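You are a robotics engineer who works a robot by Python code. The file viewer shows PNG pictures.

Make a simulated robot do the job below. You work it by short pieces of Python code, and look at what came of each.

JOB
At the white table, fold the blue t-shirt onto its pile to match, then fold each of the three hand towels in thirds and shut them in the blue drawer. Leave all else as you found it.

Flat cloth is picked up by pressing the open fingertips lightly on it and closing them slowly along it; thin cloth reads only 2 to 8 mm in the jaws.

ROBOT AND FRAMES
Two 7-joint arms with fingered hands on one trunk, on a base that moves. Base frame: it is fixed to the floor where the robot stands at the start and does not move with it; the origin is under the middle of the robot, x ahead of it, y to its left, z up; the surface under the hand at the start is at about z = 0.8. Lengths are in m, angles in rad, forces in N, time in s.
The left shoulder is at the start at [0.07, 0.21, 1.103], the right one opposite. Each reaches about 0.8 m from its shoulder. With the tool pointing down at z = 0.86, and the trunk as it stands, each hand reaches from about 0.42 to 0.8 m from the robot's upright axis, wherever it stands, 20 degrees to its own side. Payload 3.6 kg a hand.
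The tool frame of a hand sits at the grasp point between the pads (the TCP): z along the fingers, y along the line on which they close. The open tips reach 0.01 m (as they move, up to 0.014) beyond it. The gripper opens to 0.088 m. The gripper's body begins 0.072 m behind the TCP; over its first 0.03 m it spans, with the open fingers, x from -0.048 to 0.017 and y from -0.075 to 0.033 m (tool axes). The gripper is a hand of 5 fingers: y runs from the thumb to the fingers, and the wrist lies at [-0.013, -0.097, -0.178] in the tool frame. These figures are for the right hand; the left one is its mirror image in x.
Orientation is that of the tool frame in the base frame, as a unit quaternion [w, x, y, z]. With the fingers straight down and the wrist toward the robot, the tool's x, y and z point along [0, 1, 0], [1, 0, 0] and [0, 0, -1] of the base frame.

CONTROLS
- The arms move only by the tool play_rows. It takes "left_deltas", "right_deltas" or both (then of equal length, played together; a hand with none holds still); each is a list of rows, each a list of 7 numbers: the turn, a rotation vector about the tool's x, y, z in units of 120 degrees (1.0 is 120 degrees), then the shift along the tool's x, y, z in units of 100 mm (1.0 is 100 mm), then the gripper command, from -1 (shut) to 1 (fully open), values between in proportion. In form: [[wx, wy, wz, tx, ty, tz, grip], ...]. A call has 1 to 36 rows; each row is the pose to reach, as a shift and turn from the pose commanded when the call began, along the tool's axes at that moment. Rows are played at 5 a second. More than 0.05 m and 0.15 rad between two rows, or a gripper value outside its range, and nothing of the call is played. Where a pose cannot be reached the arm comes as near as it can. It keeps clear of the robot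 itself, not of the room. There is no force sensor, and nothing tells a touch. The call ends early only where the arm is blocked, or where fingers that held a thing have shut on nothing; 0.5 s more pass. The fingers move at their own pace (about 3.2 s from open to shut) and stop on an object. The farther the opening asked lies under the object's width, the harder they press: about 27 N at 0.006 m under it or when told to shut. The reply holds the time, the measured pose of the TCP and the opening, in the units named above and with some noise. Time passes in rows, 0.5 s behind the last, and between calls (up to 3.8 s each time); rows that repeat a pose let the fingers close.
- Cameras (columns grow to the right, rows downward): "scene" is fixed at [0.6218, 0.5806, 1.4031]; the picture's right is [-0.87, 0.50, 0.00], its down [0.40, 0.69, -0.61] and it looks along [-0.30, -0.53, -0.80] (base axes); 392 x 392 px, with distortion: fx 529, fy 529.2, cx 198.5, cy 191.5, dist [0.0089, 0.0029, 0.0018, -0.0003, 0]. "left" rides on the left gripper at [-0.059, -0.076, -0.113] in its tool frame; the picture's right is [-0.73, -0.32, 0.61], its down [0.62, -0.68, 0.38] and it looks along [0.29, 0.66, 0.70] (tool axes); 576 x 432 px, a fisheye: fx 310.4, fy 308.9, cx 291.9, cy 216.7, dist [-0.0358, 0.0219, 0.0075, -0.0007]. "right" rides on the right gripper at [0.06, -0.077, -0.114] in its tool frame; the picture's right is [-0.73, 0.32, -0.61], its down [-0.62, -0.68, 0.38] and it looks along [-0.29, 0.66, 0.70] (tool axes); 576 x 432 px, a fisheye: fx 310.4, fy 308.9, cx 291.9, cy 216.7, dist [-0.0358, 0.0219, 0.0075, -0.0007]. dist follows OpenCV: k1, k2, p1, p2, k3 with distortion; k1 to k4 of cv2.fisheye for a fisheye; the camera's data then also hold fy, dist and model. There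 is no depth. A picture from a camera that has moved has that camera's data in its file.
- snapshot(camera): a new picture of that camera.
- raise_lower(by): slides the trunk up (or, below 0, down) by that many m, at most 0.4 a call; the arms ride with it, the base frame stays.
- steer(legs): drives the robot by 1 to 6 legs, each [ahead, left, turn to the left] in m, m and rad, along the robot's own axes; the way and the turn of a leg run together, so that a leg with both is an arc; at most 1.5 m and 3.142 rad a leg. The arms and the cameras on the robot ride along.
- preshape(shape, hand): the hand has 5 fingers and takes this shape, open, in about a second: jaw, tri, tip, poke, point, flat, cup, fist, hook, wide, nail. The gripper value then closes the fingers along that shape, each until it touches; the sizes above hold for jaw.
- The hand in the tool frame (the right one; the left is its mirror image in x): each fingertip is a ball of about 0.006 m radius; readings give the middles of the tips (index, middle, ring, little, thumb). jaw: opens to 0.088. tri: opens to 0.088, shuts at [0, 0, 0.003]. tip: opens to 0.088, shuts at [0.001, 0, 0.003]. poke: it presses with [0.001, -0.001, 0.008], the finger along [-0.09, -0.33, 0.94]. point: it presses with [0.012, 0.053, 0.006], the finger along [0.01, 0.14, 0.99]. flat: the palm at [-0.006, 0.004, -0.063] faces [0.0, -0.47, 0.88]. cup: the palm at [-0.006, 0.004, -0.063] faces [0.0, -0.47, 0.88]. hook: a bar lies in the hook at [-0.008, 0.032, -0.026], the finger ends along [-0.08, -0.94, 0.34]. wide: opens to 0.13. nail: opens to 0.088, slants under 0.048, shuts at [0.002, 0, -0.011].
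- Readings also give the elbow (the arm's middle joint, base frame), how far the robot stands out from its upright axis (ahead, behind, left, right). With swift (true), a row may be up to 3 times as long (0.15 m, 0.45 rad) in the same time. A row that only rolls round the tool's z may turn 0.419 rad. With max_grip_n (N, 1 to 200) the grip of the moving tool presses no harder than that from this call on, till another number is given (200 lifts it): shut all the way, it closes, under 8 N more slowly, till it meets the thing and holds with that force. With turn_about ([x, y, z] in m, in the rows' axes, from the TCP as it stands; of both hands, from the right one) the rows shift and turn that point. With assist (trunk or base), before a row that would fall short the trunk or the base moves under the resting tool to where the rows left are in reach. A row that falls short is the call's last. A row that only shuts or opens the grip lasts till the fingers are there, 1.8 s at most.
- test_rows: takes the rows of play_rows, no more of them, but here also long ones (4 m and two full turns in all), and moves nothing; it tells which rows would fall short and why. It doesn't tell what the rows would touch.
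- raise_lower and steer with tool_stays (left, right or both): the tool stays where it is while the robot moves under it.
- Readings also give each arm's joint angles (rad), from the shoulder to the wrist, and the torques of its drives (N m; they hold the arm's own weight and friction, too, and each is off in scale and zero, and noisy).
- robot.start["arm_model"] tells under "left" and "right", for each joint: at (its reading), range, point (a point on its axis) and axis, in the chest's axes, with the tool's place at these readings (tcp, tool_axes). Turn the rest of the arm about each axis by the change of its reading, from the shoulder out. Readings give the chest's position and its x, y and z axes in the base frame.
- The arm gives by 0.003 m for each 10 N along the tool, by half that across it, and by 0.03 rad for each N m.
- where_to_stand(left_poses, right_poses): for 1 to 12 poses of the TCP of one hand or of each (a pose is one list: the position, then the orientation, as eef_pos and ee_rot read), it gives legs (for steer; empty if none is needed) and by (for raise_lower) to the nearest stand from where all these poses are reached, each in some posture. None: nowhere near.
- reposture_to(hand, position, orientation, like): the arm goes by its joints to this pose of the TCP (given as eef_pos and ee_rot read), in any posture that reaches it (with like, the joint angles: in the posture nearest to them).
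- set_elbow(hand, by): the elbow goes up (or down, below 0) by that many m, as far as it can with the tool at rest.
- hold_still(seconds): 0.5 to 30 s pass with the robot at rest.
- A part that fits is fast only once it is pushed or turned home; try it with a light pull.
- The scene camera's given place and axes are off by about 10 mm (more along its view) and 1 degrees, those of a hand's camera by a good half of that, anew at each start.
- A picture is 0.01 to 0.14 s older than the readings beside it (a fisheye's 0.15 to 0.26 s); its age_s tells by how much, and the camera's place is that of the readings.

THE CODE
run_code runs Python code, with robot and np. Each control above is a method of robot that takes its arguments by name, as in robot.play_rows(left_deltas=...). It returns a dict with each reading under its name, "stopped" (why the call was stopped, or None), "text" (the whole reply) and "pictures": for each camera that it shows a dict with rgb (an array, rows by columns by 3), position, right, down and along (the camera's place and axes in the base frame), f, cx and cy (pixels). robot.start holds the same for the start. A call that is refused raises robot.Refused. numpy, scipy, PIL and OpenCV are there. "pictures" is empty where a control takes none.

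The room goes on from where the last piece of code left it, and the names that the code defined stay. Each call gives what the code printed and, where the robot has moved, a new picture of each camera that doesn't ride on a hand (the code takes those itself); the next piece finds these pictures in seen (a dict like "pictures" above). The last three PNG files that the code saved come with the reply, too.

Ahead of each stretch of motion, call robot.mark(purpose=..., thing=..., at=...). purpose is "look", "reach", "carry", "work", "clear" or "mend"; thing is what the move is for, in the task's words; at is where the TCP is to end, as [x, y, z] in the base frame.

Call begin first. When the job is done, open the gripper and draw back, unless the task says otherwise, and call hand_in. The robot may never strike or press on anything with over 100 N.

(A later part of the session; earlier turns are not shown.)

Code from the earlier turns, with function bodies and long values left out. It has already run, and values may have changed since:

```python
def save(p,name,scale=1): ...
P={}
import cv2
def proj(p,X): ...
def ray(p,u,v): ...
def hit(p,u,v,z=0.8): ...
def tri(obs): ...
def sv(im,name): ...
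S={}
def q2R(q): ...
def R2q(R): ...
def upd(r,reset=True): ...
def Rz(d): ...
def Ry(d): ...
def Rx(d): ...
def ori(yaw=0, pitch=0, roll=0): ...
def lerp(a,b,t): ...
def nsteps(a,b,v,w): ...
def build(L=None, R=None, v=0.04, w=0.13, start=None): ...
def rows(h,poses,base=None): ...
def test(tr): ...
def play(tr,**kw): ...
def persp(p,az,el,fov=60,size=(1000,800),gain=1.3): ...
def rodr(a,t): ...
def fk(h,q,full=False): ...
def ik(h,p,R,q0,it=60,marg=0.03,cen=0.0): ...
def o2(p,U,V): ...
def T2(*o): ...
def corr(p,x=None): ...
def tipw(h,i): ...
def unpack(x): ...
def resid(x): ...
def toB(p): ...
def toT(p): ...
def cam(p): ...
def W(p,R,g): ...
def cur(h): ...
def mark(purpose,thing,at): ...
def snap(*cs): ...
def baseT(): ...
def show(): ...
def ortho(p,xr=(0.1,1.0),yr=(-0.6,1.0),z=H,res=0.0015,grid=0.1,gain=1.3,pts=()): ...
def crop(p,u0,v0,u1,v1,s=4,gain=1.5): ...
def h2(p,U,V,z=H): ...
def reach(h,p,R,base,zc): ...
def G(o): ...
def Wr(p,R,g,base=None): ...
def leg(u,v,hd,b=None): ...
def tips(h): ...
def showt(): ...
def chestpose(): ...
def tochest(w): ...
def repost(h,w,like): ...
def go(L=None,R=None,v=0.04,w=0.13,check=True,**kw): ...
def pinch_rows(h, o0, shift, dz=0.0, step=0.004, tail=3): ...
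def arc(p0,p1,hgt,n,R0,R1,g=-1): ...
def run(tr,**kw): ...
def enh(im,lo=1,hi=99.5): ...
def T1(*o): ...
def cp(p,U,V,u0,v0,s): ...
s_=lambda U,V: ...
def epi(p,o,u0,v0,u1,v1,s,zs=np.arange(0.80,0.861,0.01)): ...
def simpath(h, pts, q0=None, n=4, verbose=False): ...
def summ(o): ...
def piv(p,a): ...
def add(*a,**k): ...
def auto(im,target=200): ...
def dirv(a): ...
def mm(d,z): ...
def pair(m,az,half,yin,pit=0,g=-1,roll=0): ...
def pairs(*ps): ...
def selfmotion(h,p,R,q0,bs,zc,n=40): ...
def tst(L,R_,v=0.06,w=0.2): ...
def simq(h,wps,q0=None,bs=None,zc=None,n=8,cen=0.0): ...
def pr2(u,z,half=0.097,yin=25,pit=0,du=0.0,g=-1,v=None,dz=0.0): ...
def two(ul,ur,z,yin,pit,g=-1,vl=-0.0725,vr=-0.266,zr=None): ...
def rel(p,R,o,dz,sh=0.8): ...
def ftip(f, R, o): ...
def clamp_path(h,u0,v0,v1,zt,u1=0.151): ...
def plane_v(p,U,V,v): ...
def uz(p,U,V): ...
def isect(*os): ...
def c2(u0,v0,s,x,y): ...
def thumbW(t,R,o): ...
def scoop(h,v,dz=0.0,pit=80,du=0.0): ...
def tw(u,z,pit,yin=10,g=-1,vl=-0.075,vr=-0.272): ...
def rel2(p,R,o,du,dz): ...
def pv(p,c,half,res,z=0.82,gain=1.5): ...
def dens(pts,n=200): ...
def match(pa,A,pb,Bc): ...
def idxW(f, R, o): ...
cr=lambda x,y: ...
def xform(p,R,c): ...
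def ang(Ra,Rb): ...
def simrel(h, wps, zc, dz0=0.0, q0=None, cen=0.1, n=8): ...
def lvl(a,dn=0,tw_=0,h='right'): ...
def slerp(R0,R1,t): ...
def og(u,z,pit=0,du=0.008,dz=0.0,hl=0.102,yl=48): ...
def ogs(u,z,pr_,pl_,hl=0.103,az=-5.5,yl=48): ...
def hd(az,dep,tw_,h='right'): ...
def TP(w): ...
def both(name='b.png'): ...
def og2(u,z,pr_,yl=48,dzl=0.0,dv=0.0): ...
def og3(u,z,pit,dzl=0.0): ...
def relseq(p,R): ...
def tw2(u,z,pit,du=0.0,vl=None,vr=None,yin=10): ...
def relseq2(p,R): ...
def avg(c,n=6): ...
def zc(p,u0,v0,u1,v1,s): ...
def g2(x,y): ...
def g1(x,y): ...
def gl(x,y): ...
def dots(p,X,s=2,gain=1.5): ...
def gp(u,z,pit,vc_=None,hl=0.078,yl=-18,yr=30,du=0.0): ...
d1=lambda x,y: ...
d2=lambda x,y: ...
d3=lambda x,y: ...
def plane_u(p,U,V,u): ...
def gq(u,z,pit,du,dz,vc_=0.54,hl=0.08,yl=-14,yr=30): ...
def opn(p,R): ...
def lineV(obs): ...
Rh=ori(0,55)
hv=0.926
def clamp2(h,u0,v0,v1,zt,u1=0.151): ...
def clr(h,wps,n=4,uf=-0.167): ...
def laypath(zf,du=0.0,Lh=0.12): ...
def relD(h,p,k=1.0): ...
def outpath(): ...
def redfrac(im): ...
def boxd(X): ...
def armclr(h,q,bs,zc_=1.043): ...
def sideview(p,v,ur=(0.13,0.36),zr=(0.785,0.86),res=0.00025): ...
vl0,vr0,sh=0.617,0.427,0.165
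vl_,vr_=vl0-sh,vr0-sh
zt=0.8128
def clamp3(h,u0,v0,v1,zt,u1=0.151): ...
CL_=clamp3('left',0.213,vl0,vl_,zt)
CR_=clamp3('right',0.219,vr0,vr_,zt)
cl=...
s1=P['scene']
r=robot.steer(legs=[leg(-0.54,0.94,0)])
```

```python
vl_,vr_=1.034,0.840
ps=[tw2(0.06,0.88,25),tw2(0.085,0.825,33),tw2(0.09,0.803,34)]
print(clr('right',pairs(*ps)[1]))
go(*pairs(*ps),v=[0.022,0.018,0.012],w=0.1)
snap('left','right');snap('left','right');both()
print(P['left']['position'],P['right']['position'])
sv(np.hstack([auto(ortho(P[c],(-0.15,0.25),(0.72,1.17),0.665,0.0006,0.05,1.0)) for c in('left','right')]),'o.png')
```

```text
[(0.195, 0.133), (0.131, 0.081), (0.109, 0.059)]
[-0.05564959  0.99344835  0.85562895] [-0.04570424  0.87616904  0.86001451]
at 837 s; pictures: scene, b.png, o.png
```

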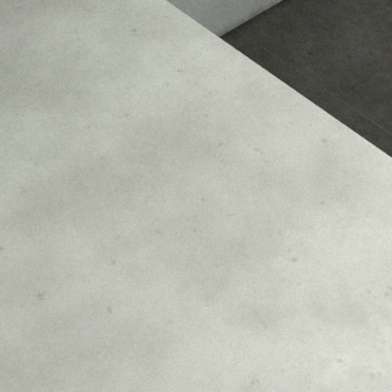

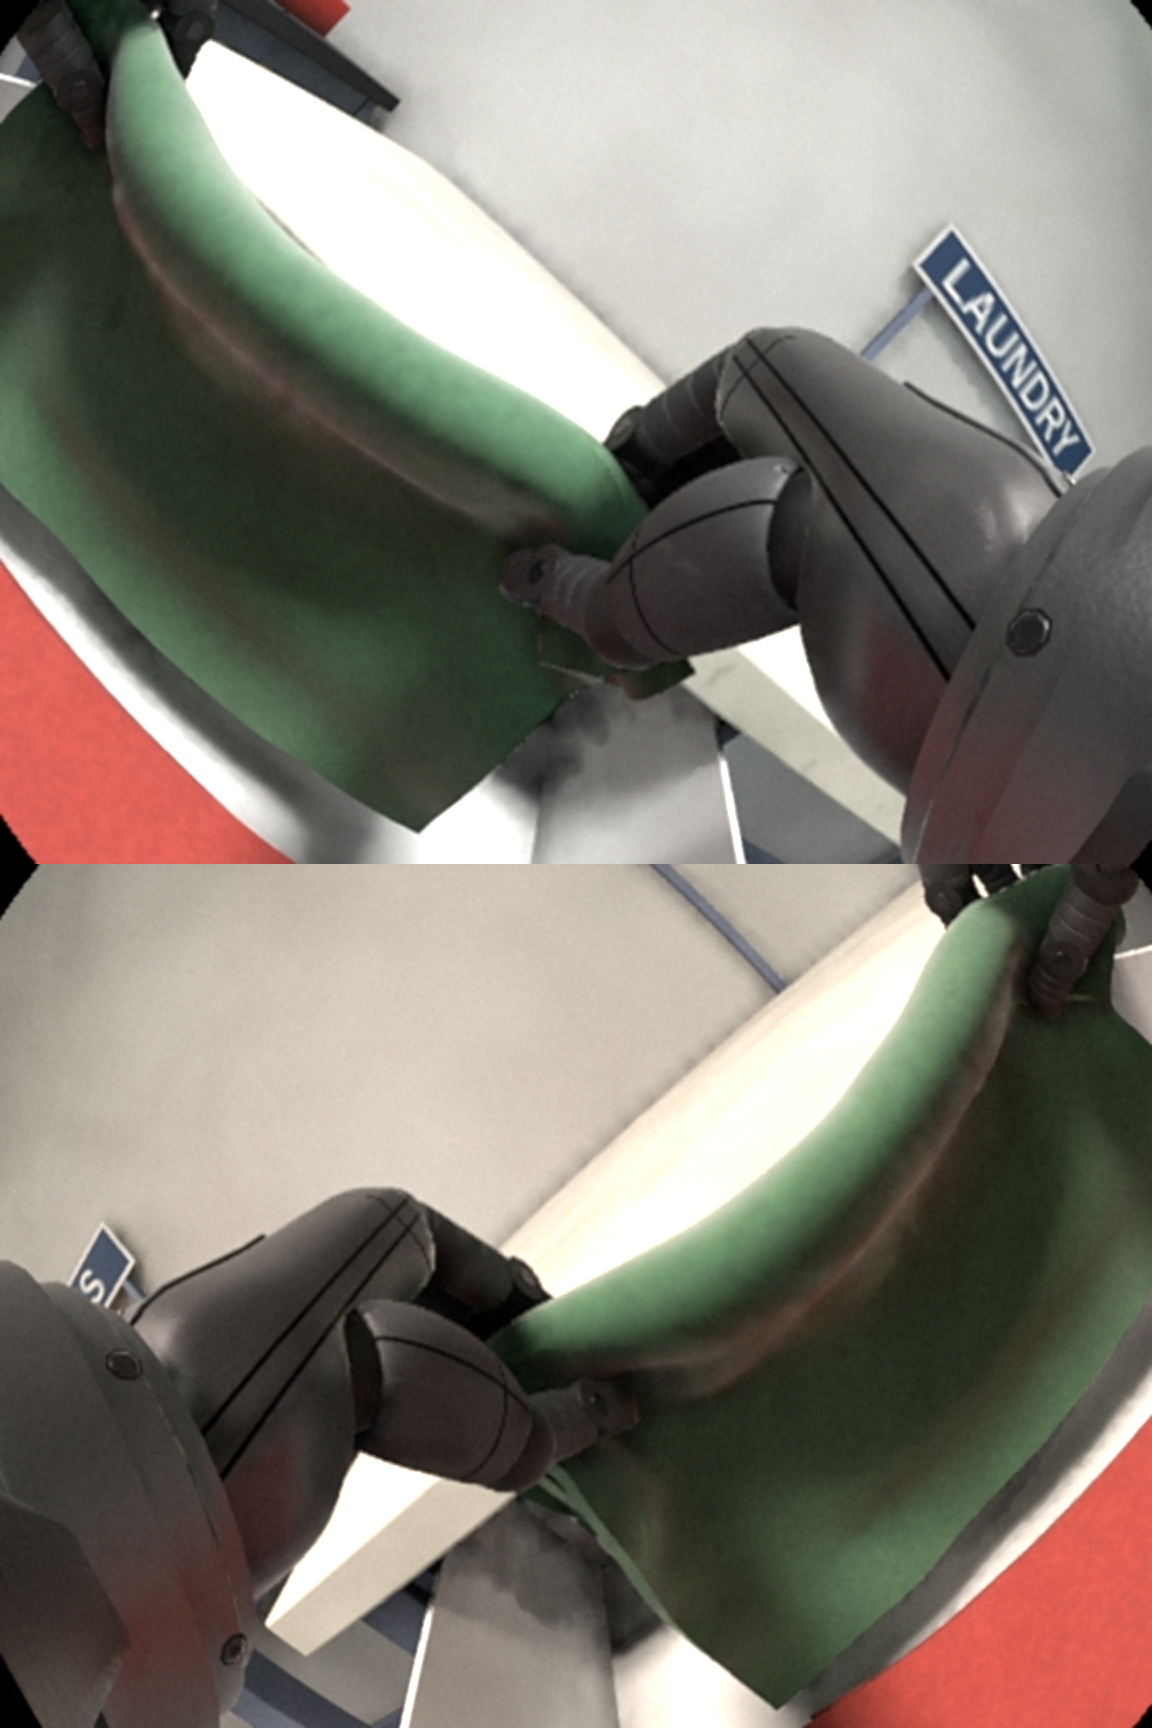

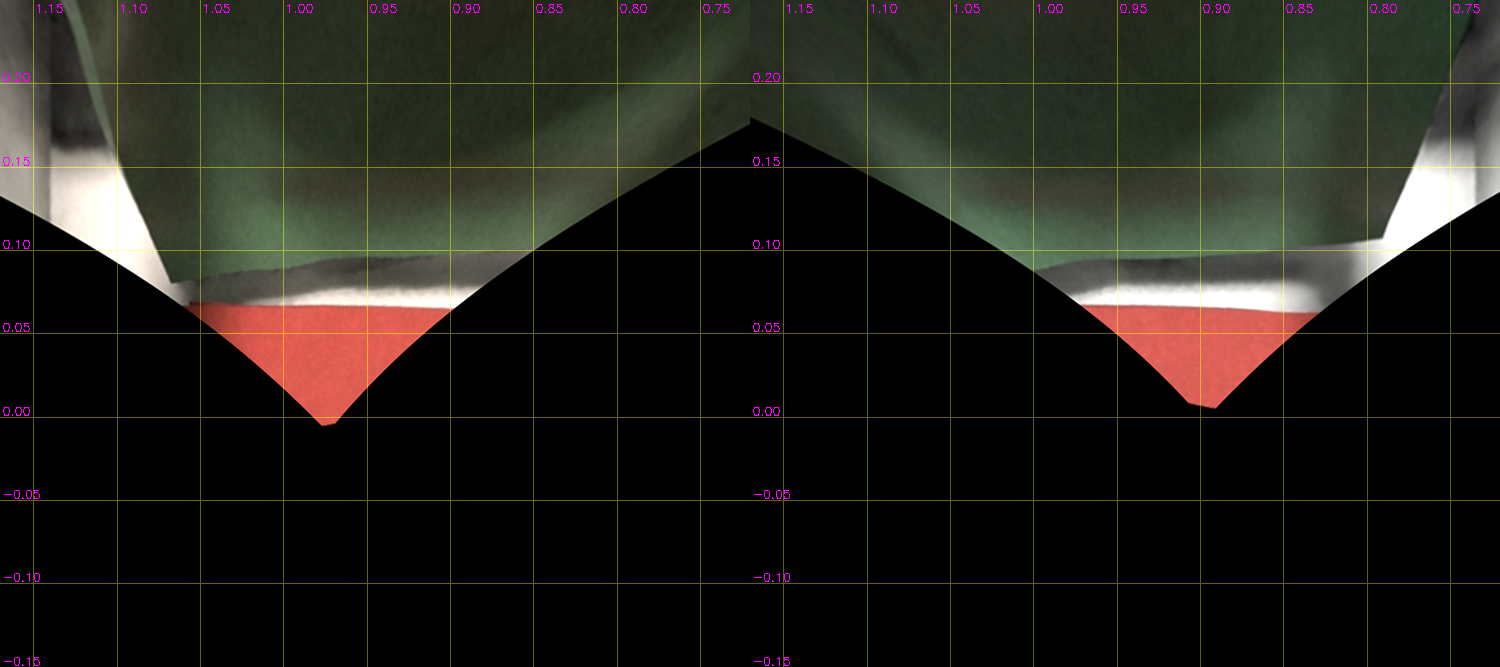

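```python
ps=[tw2(0.097,0.785,34),tw2(0.095,0.772,34),tw2(0.062,0.763,30),tw2(0.022,0.745,21),tw2(-0.008,0.72,13),tw2(-0.026,0.697,7),tw2(-0.034,0.683,5)]
print(clr('right',pairs(*ps)[1]+relD('right',toT(ps[-1][1][0]),0.9)))
go(*pairs(*ps),v=0.012,w=0.1)
snap('left','right');snap('left','right');both()
print(toT(S['left_eef_pos']),toT(S['right_eef_pos']),S['left_opening'],S['right_opening'])
sv(np.hstack([auto(ortho(P[c],(-0.15,0.25),(0.72,1.17),0.665,0.0006,0.05,1.0)) for c in('left','right')]),'o.png')
```

```text
[(0.098, 0.04), (0.087, 0.03), (0.076, 0.033), (0.073, 0.057), (0.052, 0.088), (0.037, 0.106), (0.026, 0.118), (0.027, 0.125), (0.03, 0.125), (0.031, 0.127), (0.033, 0.128), (0.036, 0.129), (0.041, 0.131), (0.046, 0.133), (0.049, 0.136), (0.054, 0.14)]
[-0.0332594   1.03446231  0.683     ] [-0.03319127  0.84065267  0.6836    ] 0.0012 0.0012
at 842 s; pictures: scene, b.png, o.png
```

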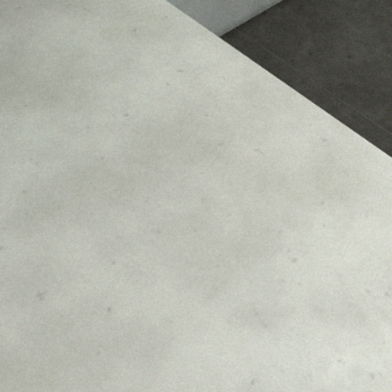

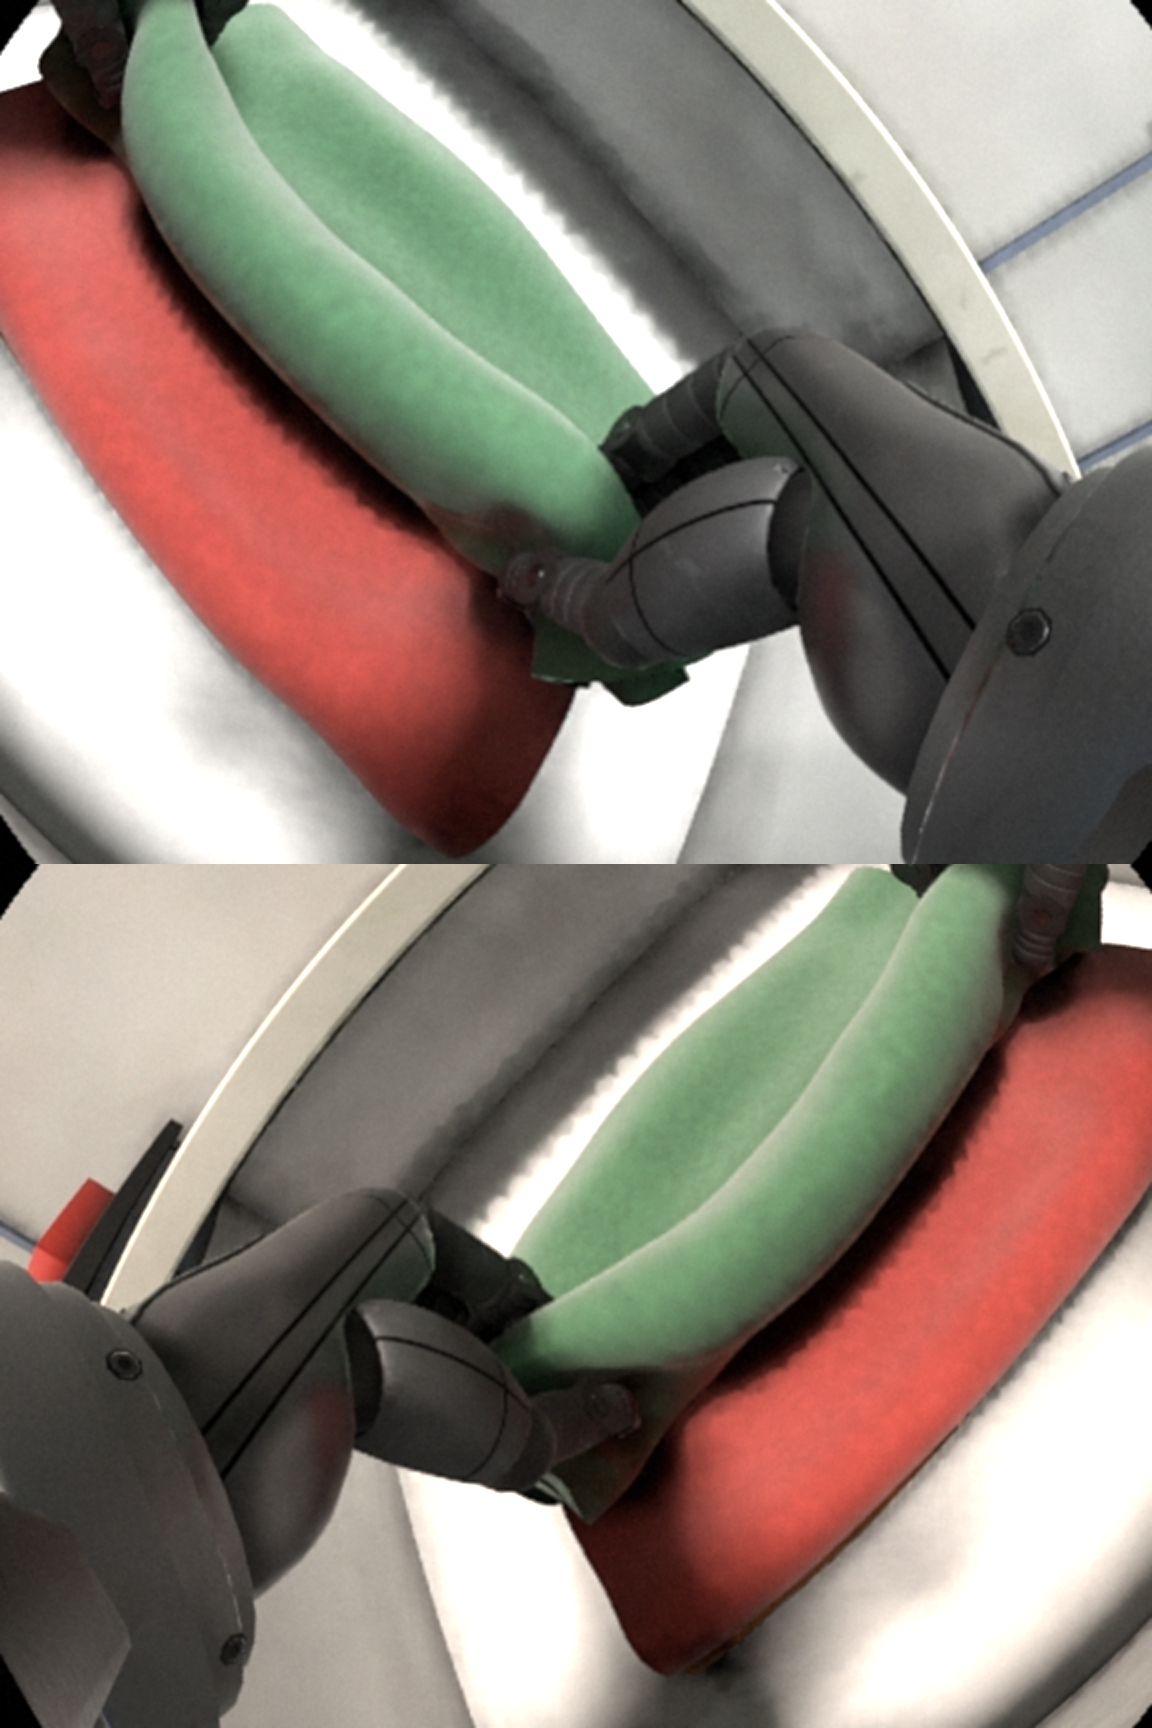

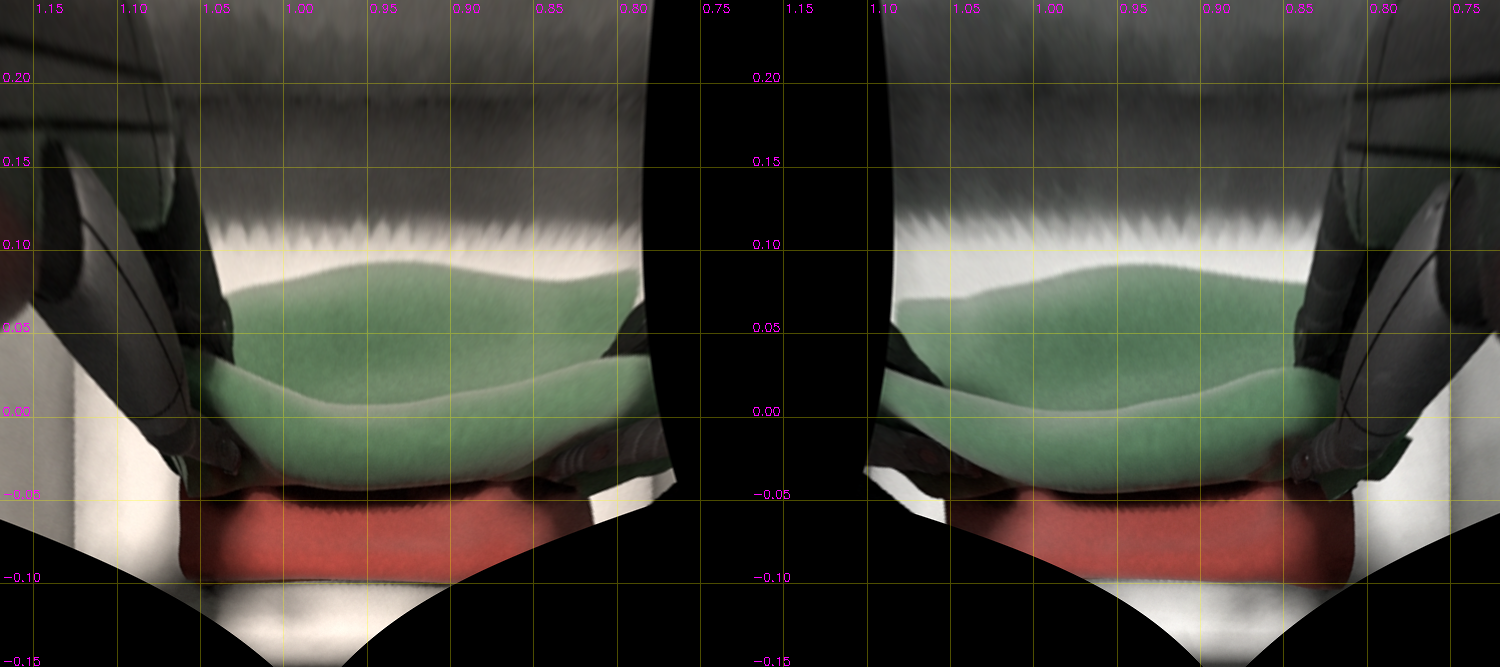

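```python
e=tw2(-0.039,0.684,5)
pl,pr=toT(e[0][0]),toT(e[1][0])
sl,sr=[e[0]]+relD('left',pl,0.95),[e[1]]+relD('right',pr,0.95)
print(clr('right',sr))
mark('clear','green hand towel',pl+[-0.035,0,0.052])
run({'left':sl,'right':sr})
snap('left','right');snap('left','right');both()
print(S['left_opening'],S['right_opening'])
sv(np.hstack([auto(ortho(P[c],(-0.15,0.25),(0.72,1.17),0.665,0.0006,0.05,1.0)) for c in('left','right')]),'o.png')
```

```text
[(0.023, 0.127), (0.024, 0.13), (0.028, 0.13), (0.028, 0.131), (0.031, 0.133), (0.035, 0.134), (0.04, 0.136), (0.041, 0.139), (0.045, 0.142), (0.048, 0.147)]
0.0603 0.0583
at 844 s; pictures: scene, b.png, o.png
```

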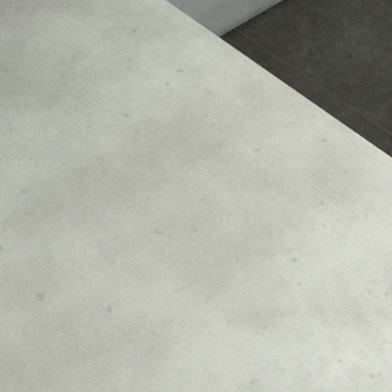

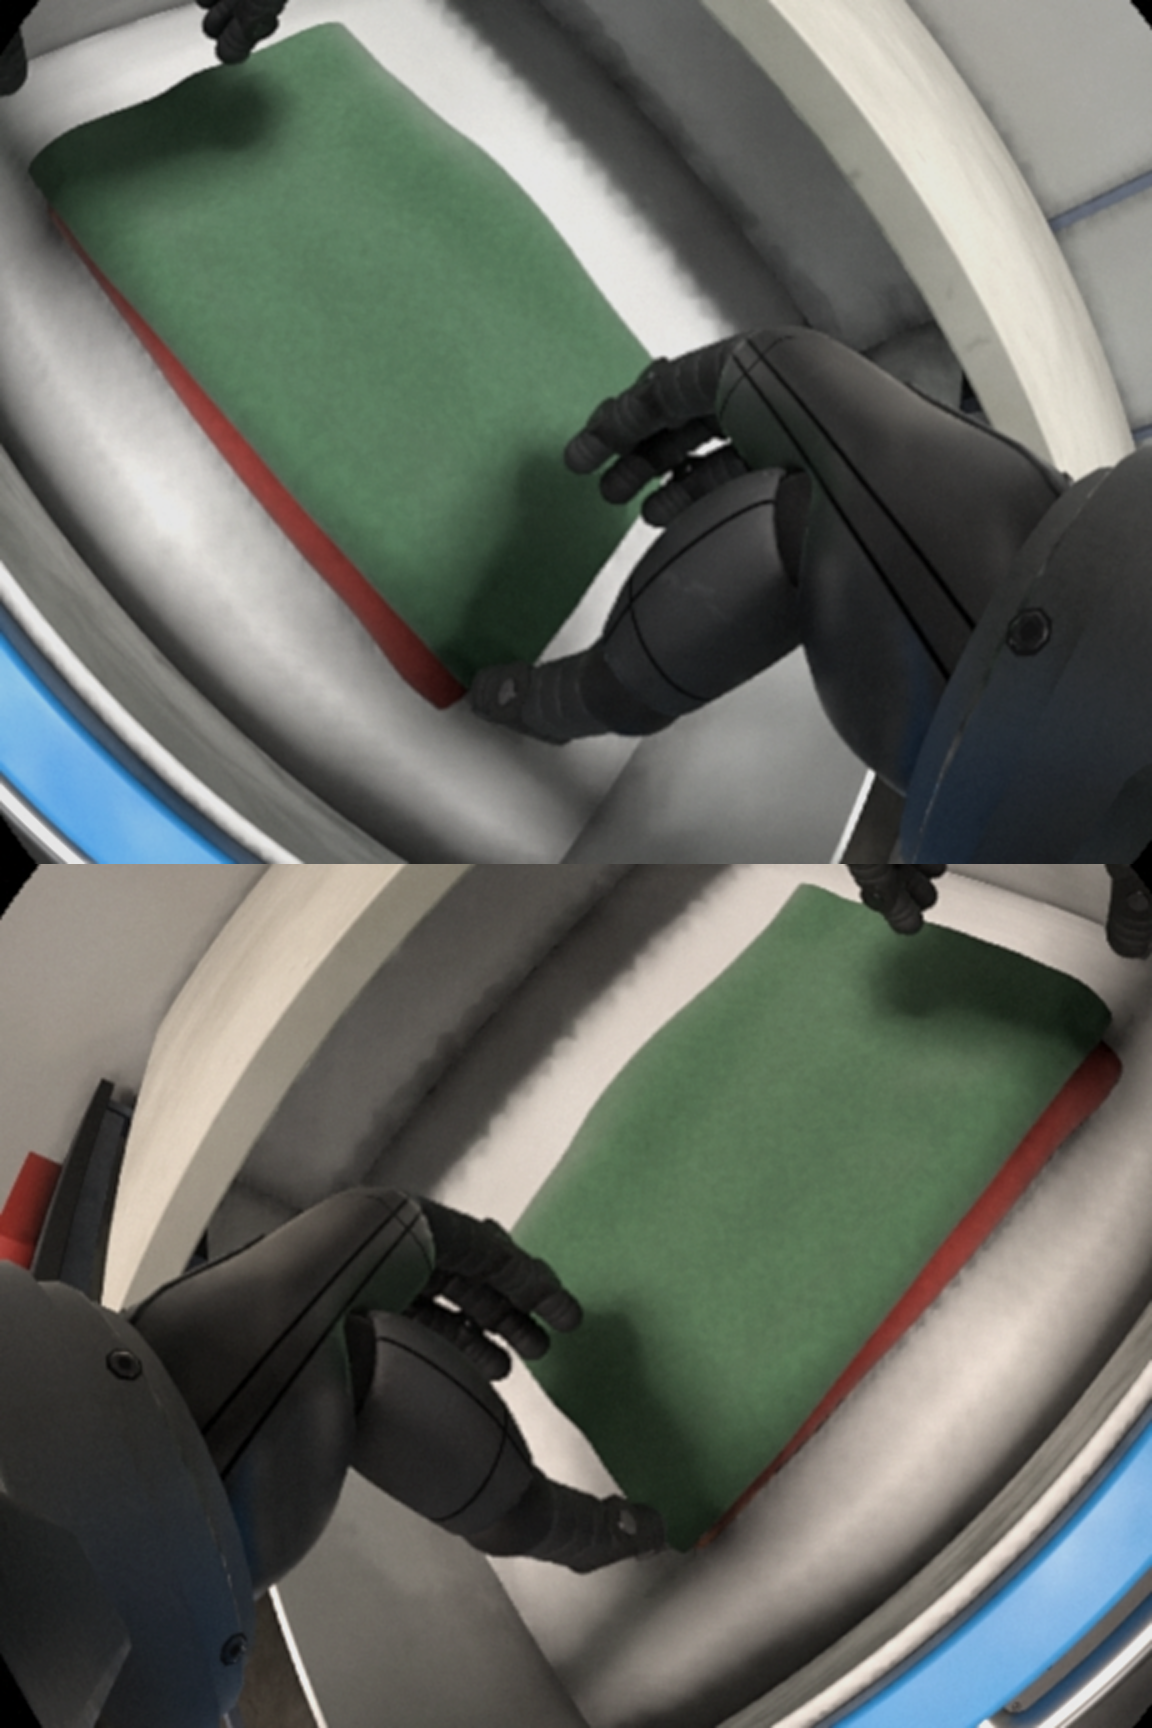

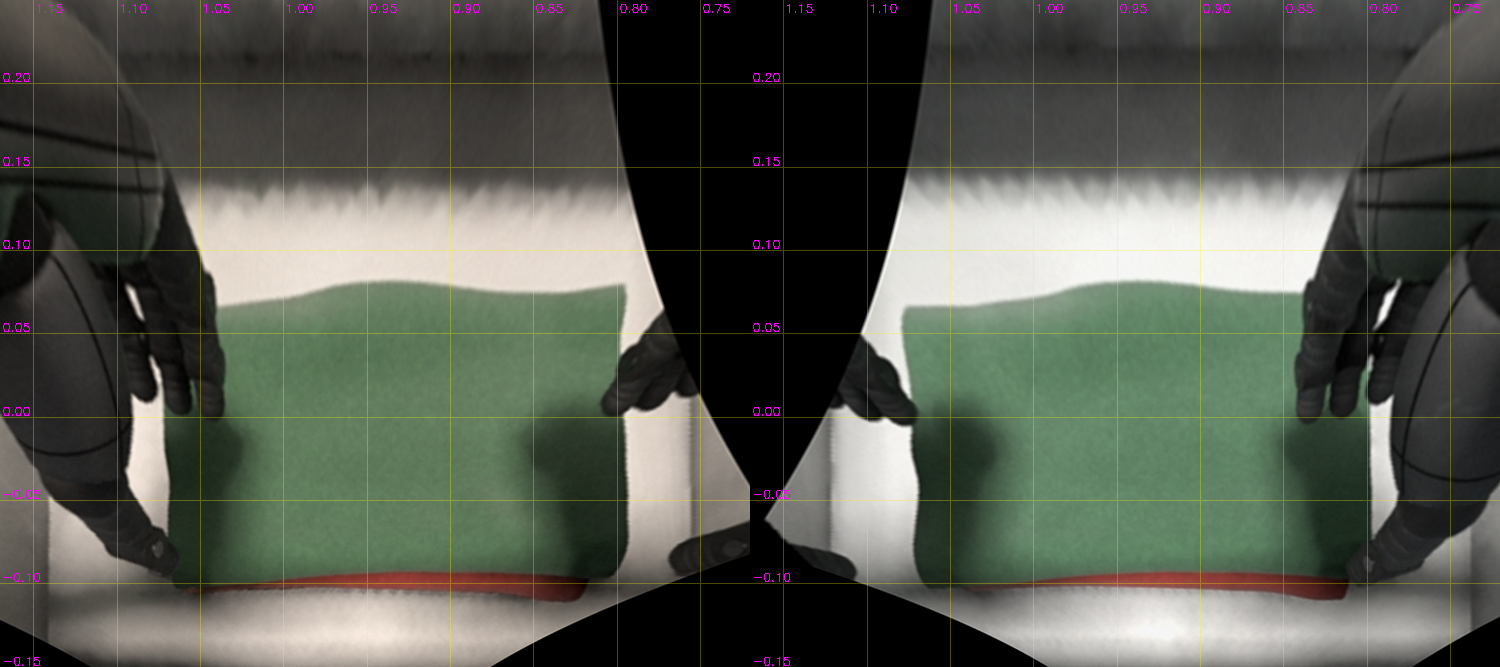

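```python
b=baseT()
mark('reach','blue drawer handle',[-0.215,0.926,0.667])
L=[W([-0.055,b[1]+0.108,0.80],ori(-10,3),G(0.055)),W([-0.02,b[1]+0.14,0.865],ori(-20,35),G(0.05))]
R_=[W([-0.055,b[1]-0.09,0.80],ori(10,0),G(0.06)),W([0.03,b[1]-0.15,0.85],ori(35,5),G(0.06))]
print(clr('right',R_),clr('left',L),tst(L,R_))
go(L,R_,v=0.04,w=0.13)
r=robot.steer(legs=[leg(-0.565,0.75,0)]);upd(r,True)
print(baseT(),S['chest position'],cur('left')[0],cur('right')[0])
snap('left','right');snap('left','right');both()
print(P['right']['position'])
```

```text
[(0.06, 0.144), (0.121, 0.112)] [(0.059, 0.146), (0.104, 0.153)] (5, 'every row is in reach')
(np.float64(-0.5649706657519229), np.float64(0.7499833777090191), np.float64(-0.054365199818125376)) [-0.7023, 0.6198, 1.0437] [-0.04349622  0.89010505  0.8648    ] [0.00697699 0.6001561  0.8505    ]
[-0.09554802  0.59984633  0.96246726]
at 848 s; pictures: scene, b.png
```

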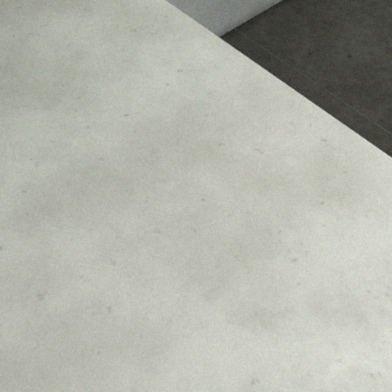

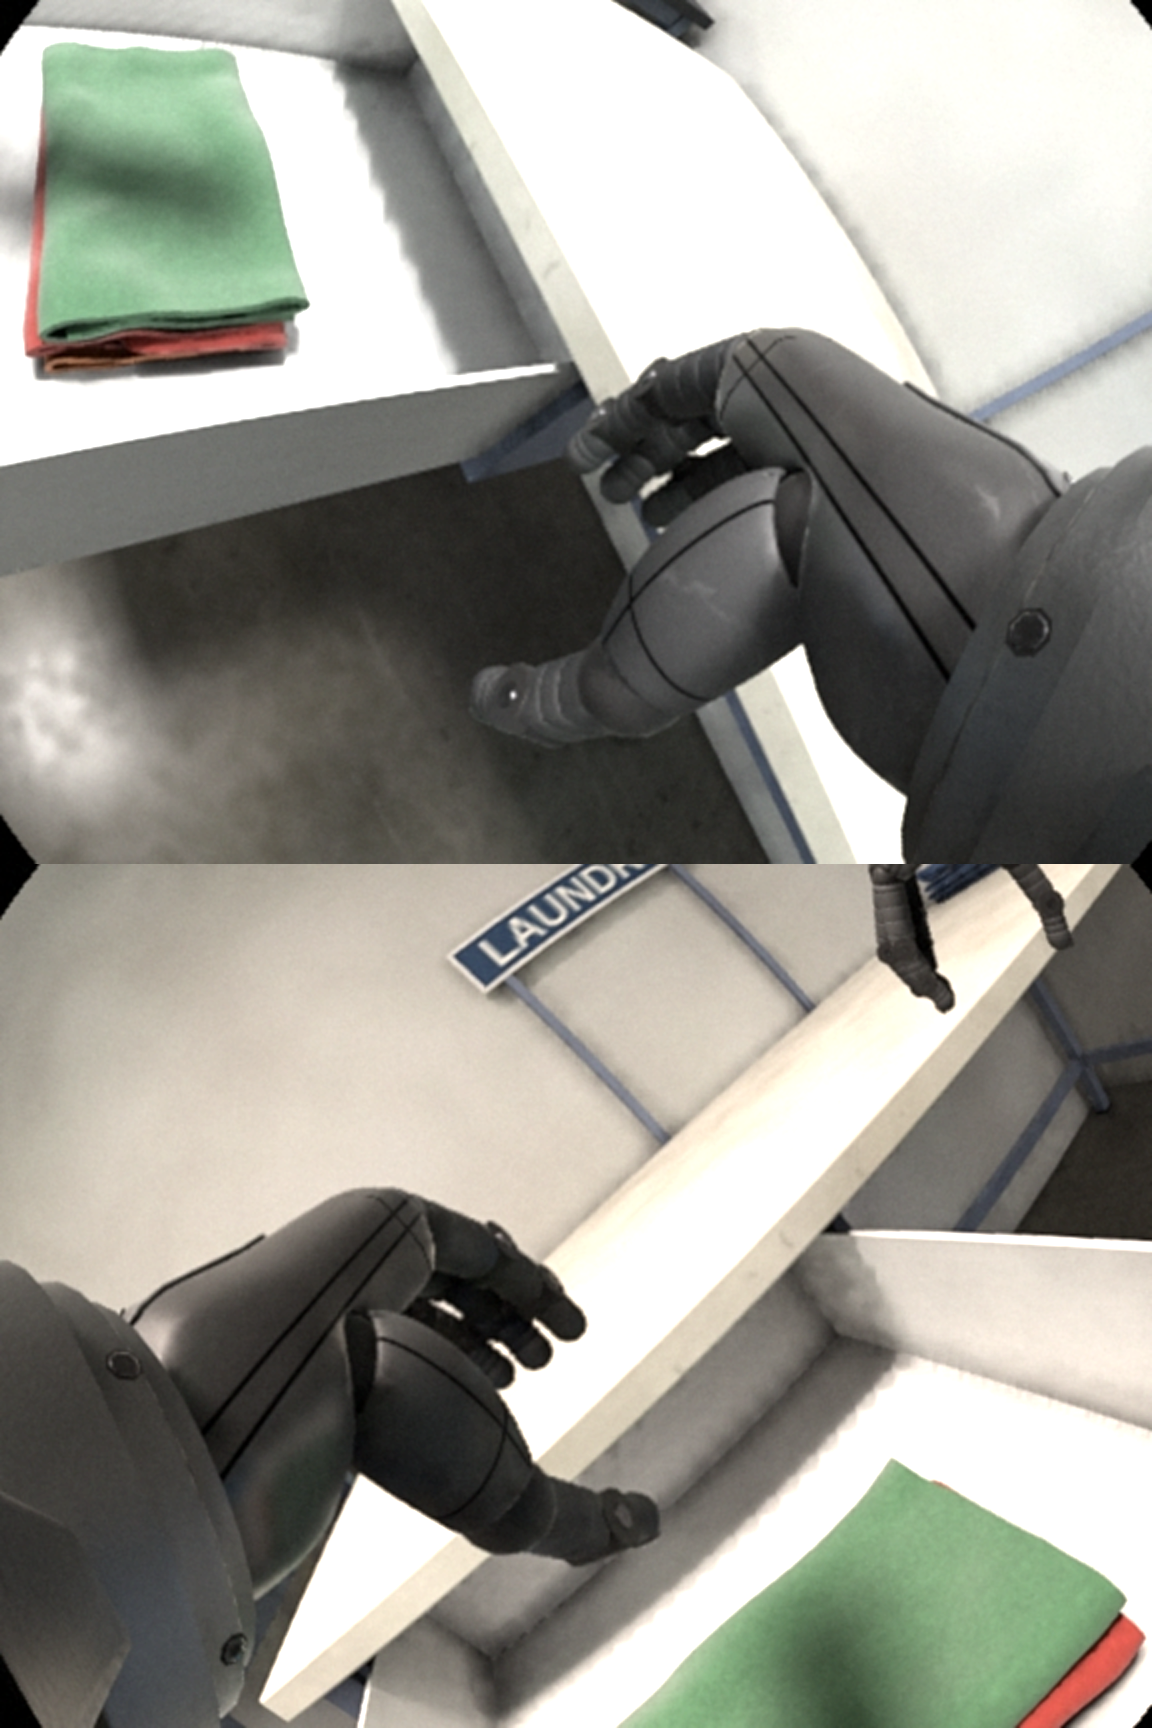

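```python
a1=avg('right',5);im=a1['rgb']
sv(cv2.resize((255*(im[120:200,0:170]/255.)**0.7).astype(np.uint8),None,fx=10,fy=10,interpolation=cv2.INTER_CUBIC),'g.png')
sv(np.hstack([auto(ortho(P[c],(-0.2,0.2),(0.70,1.17),0.665,0.0006,0.05,1.0)) for c in('left','right')]),'o.png')
```

```text
at 848 s; pictures: g.png, o.png
```

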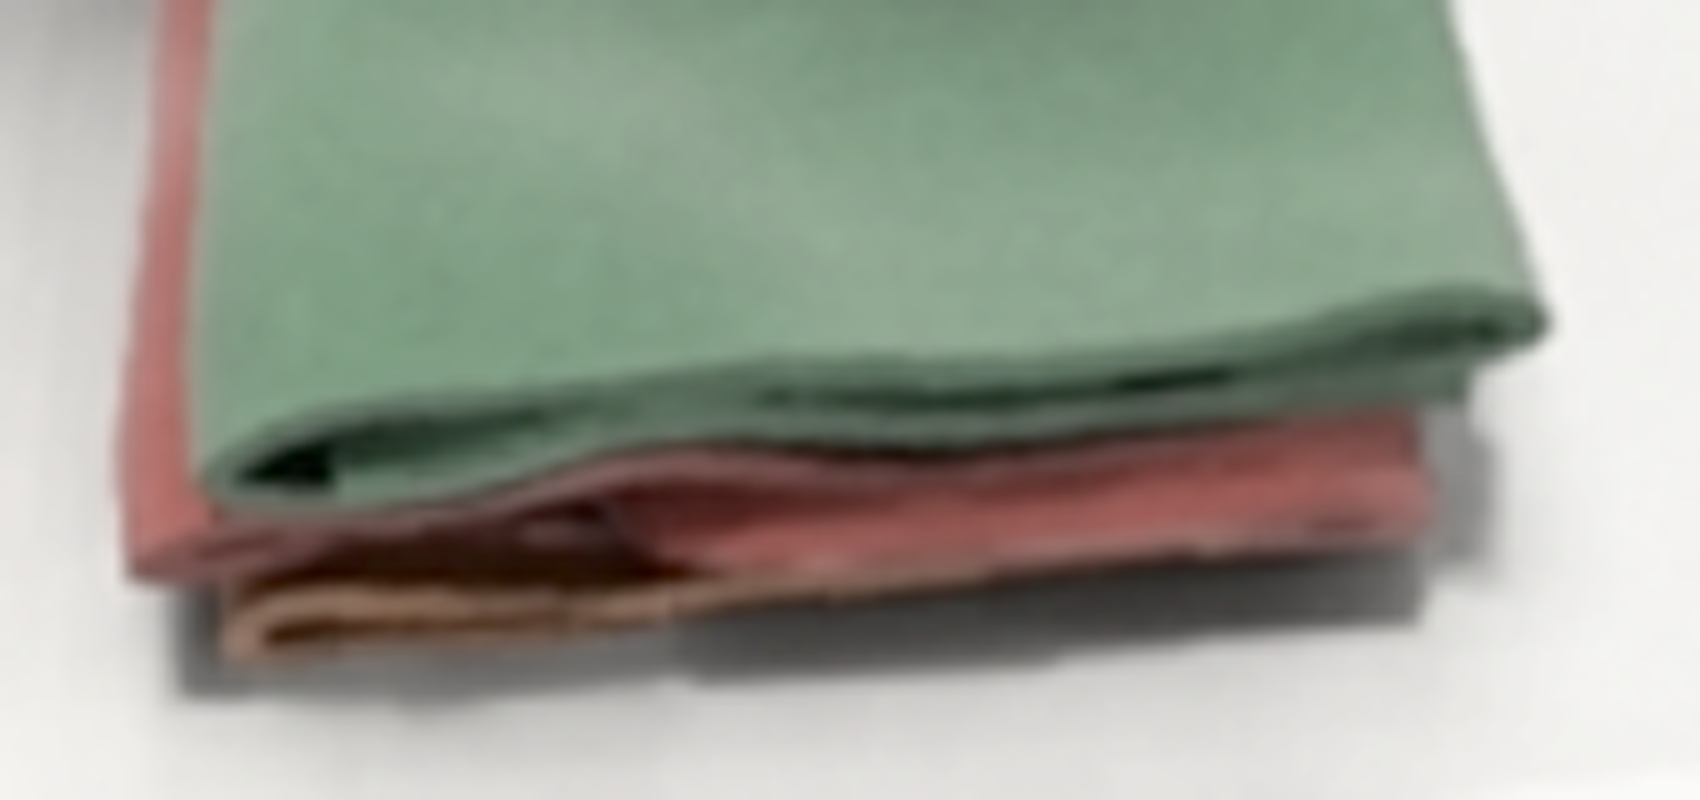

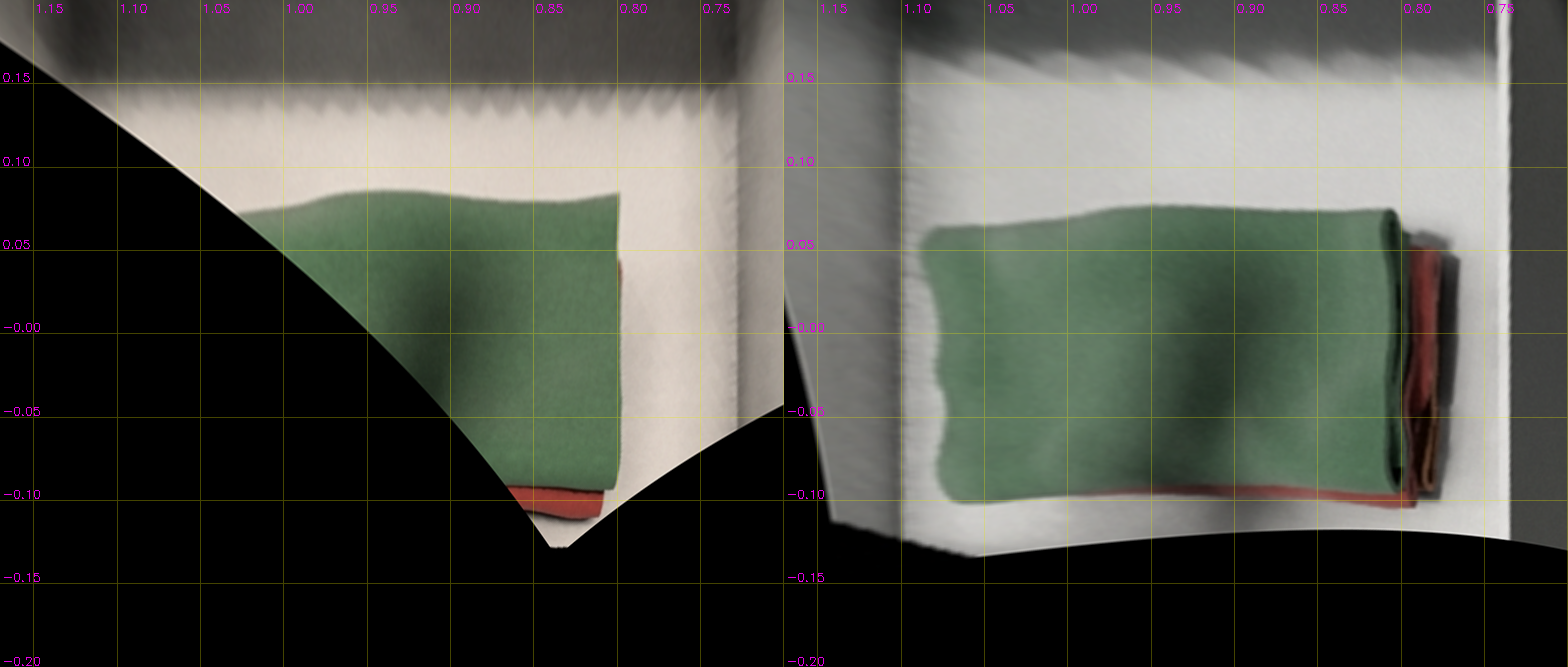

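```python
L=[W([-0.12,0.90,0.85],ori(-27,50),G(0.048)),W([-0.228,0.925,0.80],ori(-30,58),G(0.046)),W([-0.250,hv,0.725],ori(-10,57),G(0.046)),W([-0.248,hv,0.692],Rh,G(0.044))]
L2=[W([-0.215,hv,0.668],Rh,G(0.040)),W([0.135,hv,0.668],Rh,-1)]
print(tst(L+L2,None))
go(L,None,v=[0.035,0.035,0.03,0.02],w=0.13)
snap('left','right');snap('left','right')
X=[[-0.219,v,0.673] for v in np.arange(0.87,1.011,0.02)]
sv(np.vstack([dots(P['right'],X,2,1.0),dots(P['left'],X,2,1.0)]),'b.png')
```

```text
(15, 'every row is in reach')
at 851 s; pictures: scene, b.png
```

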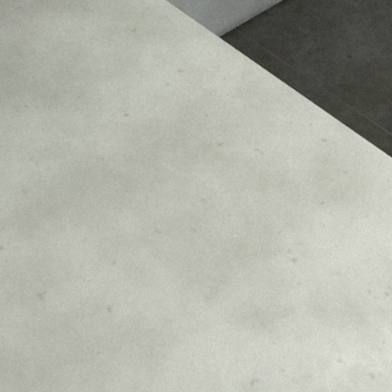

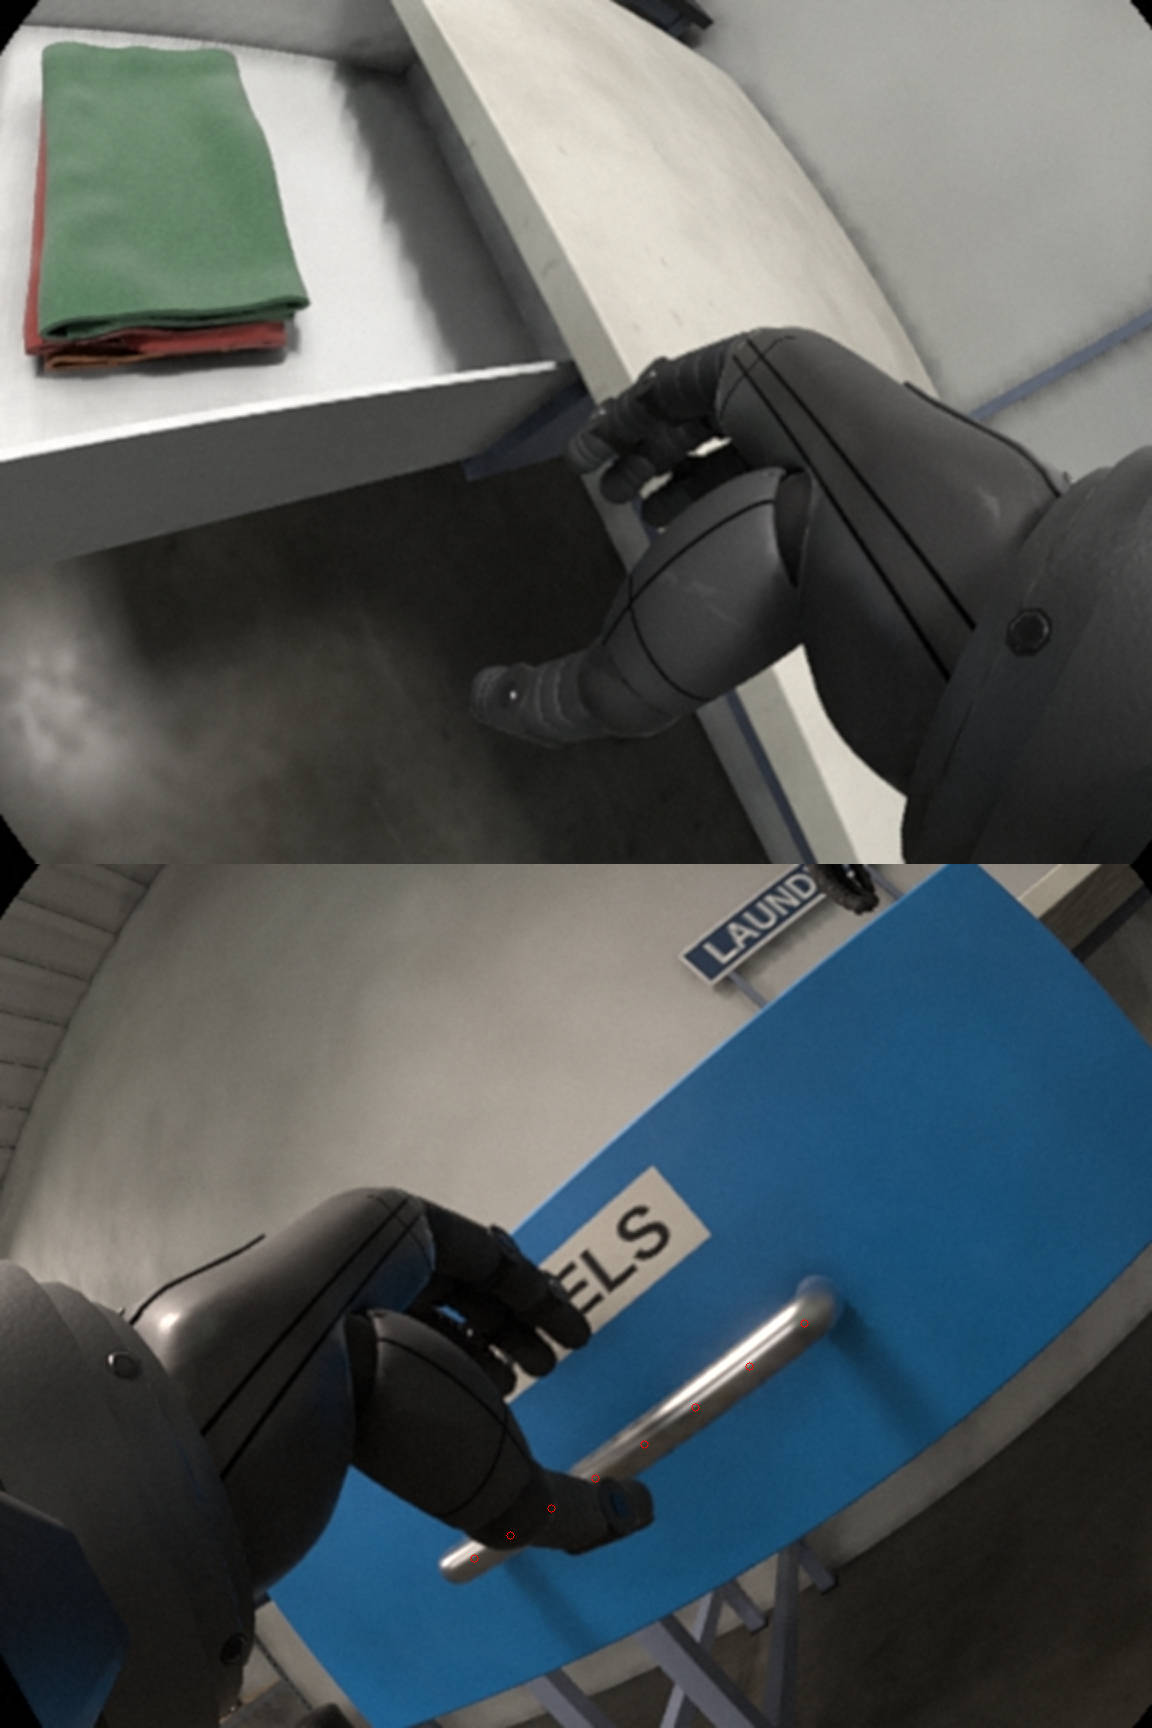

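```python
go([W([-0.215,hv,0.6685],Rh,G(0.036))],None,v=0.012)
run({'left':[W([-0.215,hv,0.668],Rh,g) for g in (G(0.026),G(0.016),-1,-1)]})
mark('work','blue drawer',[0.135,hv,0.667])
go([W([-0.205,hv,0.667],Rh,-1),W([-0.185,hv,0.667],Rh,-1),W([0.085,hv,0.667],Rh,-1),W([0.12,hv,0.667],Rh,-1),W([0.134,hv,0.667],Rh,-1)],None,v=[0.005,0.01,0.016,0.009,0.005])
print(toT(S['left_eef_pos']).round(4),S['left_joint torques'])
snap('left','right');snap('left','right');both()
pR,pL=P['right'],P['left']
```

```text
[0.1353 0.9254 0.6668] [14.33, 2.12, 4.87, 4.12, -0.4, -1.36, 0.02]
at 863 s; pictures: scene, b.png
```

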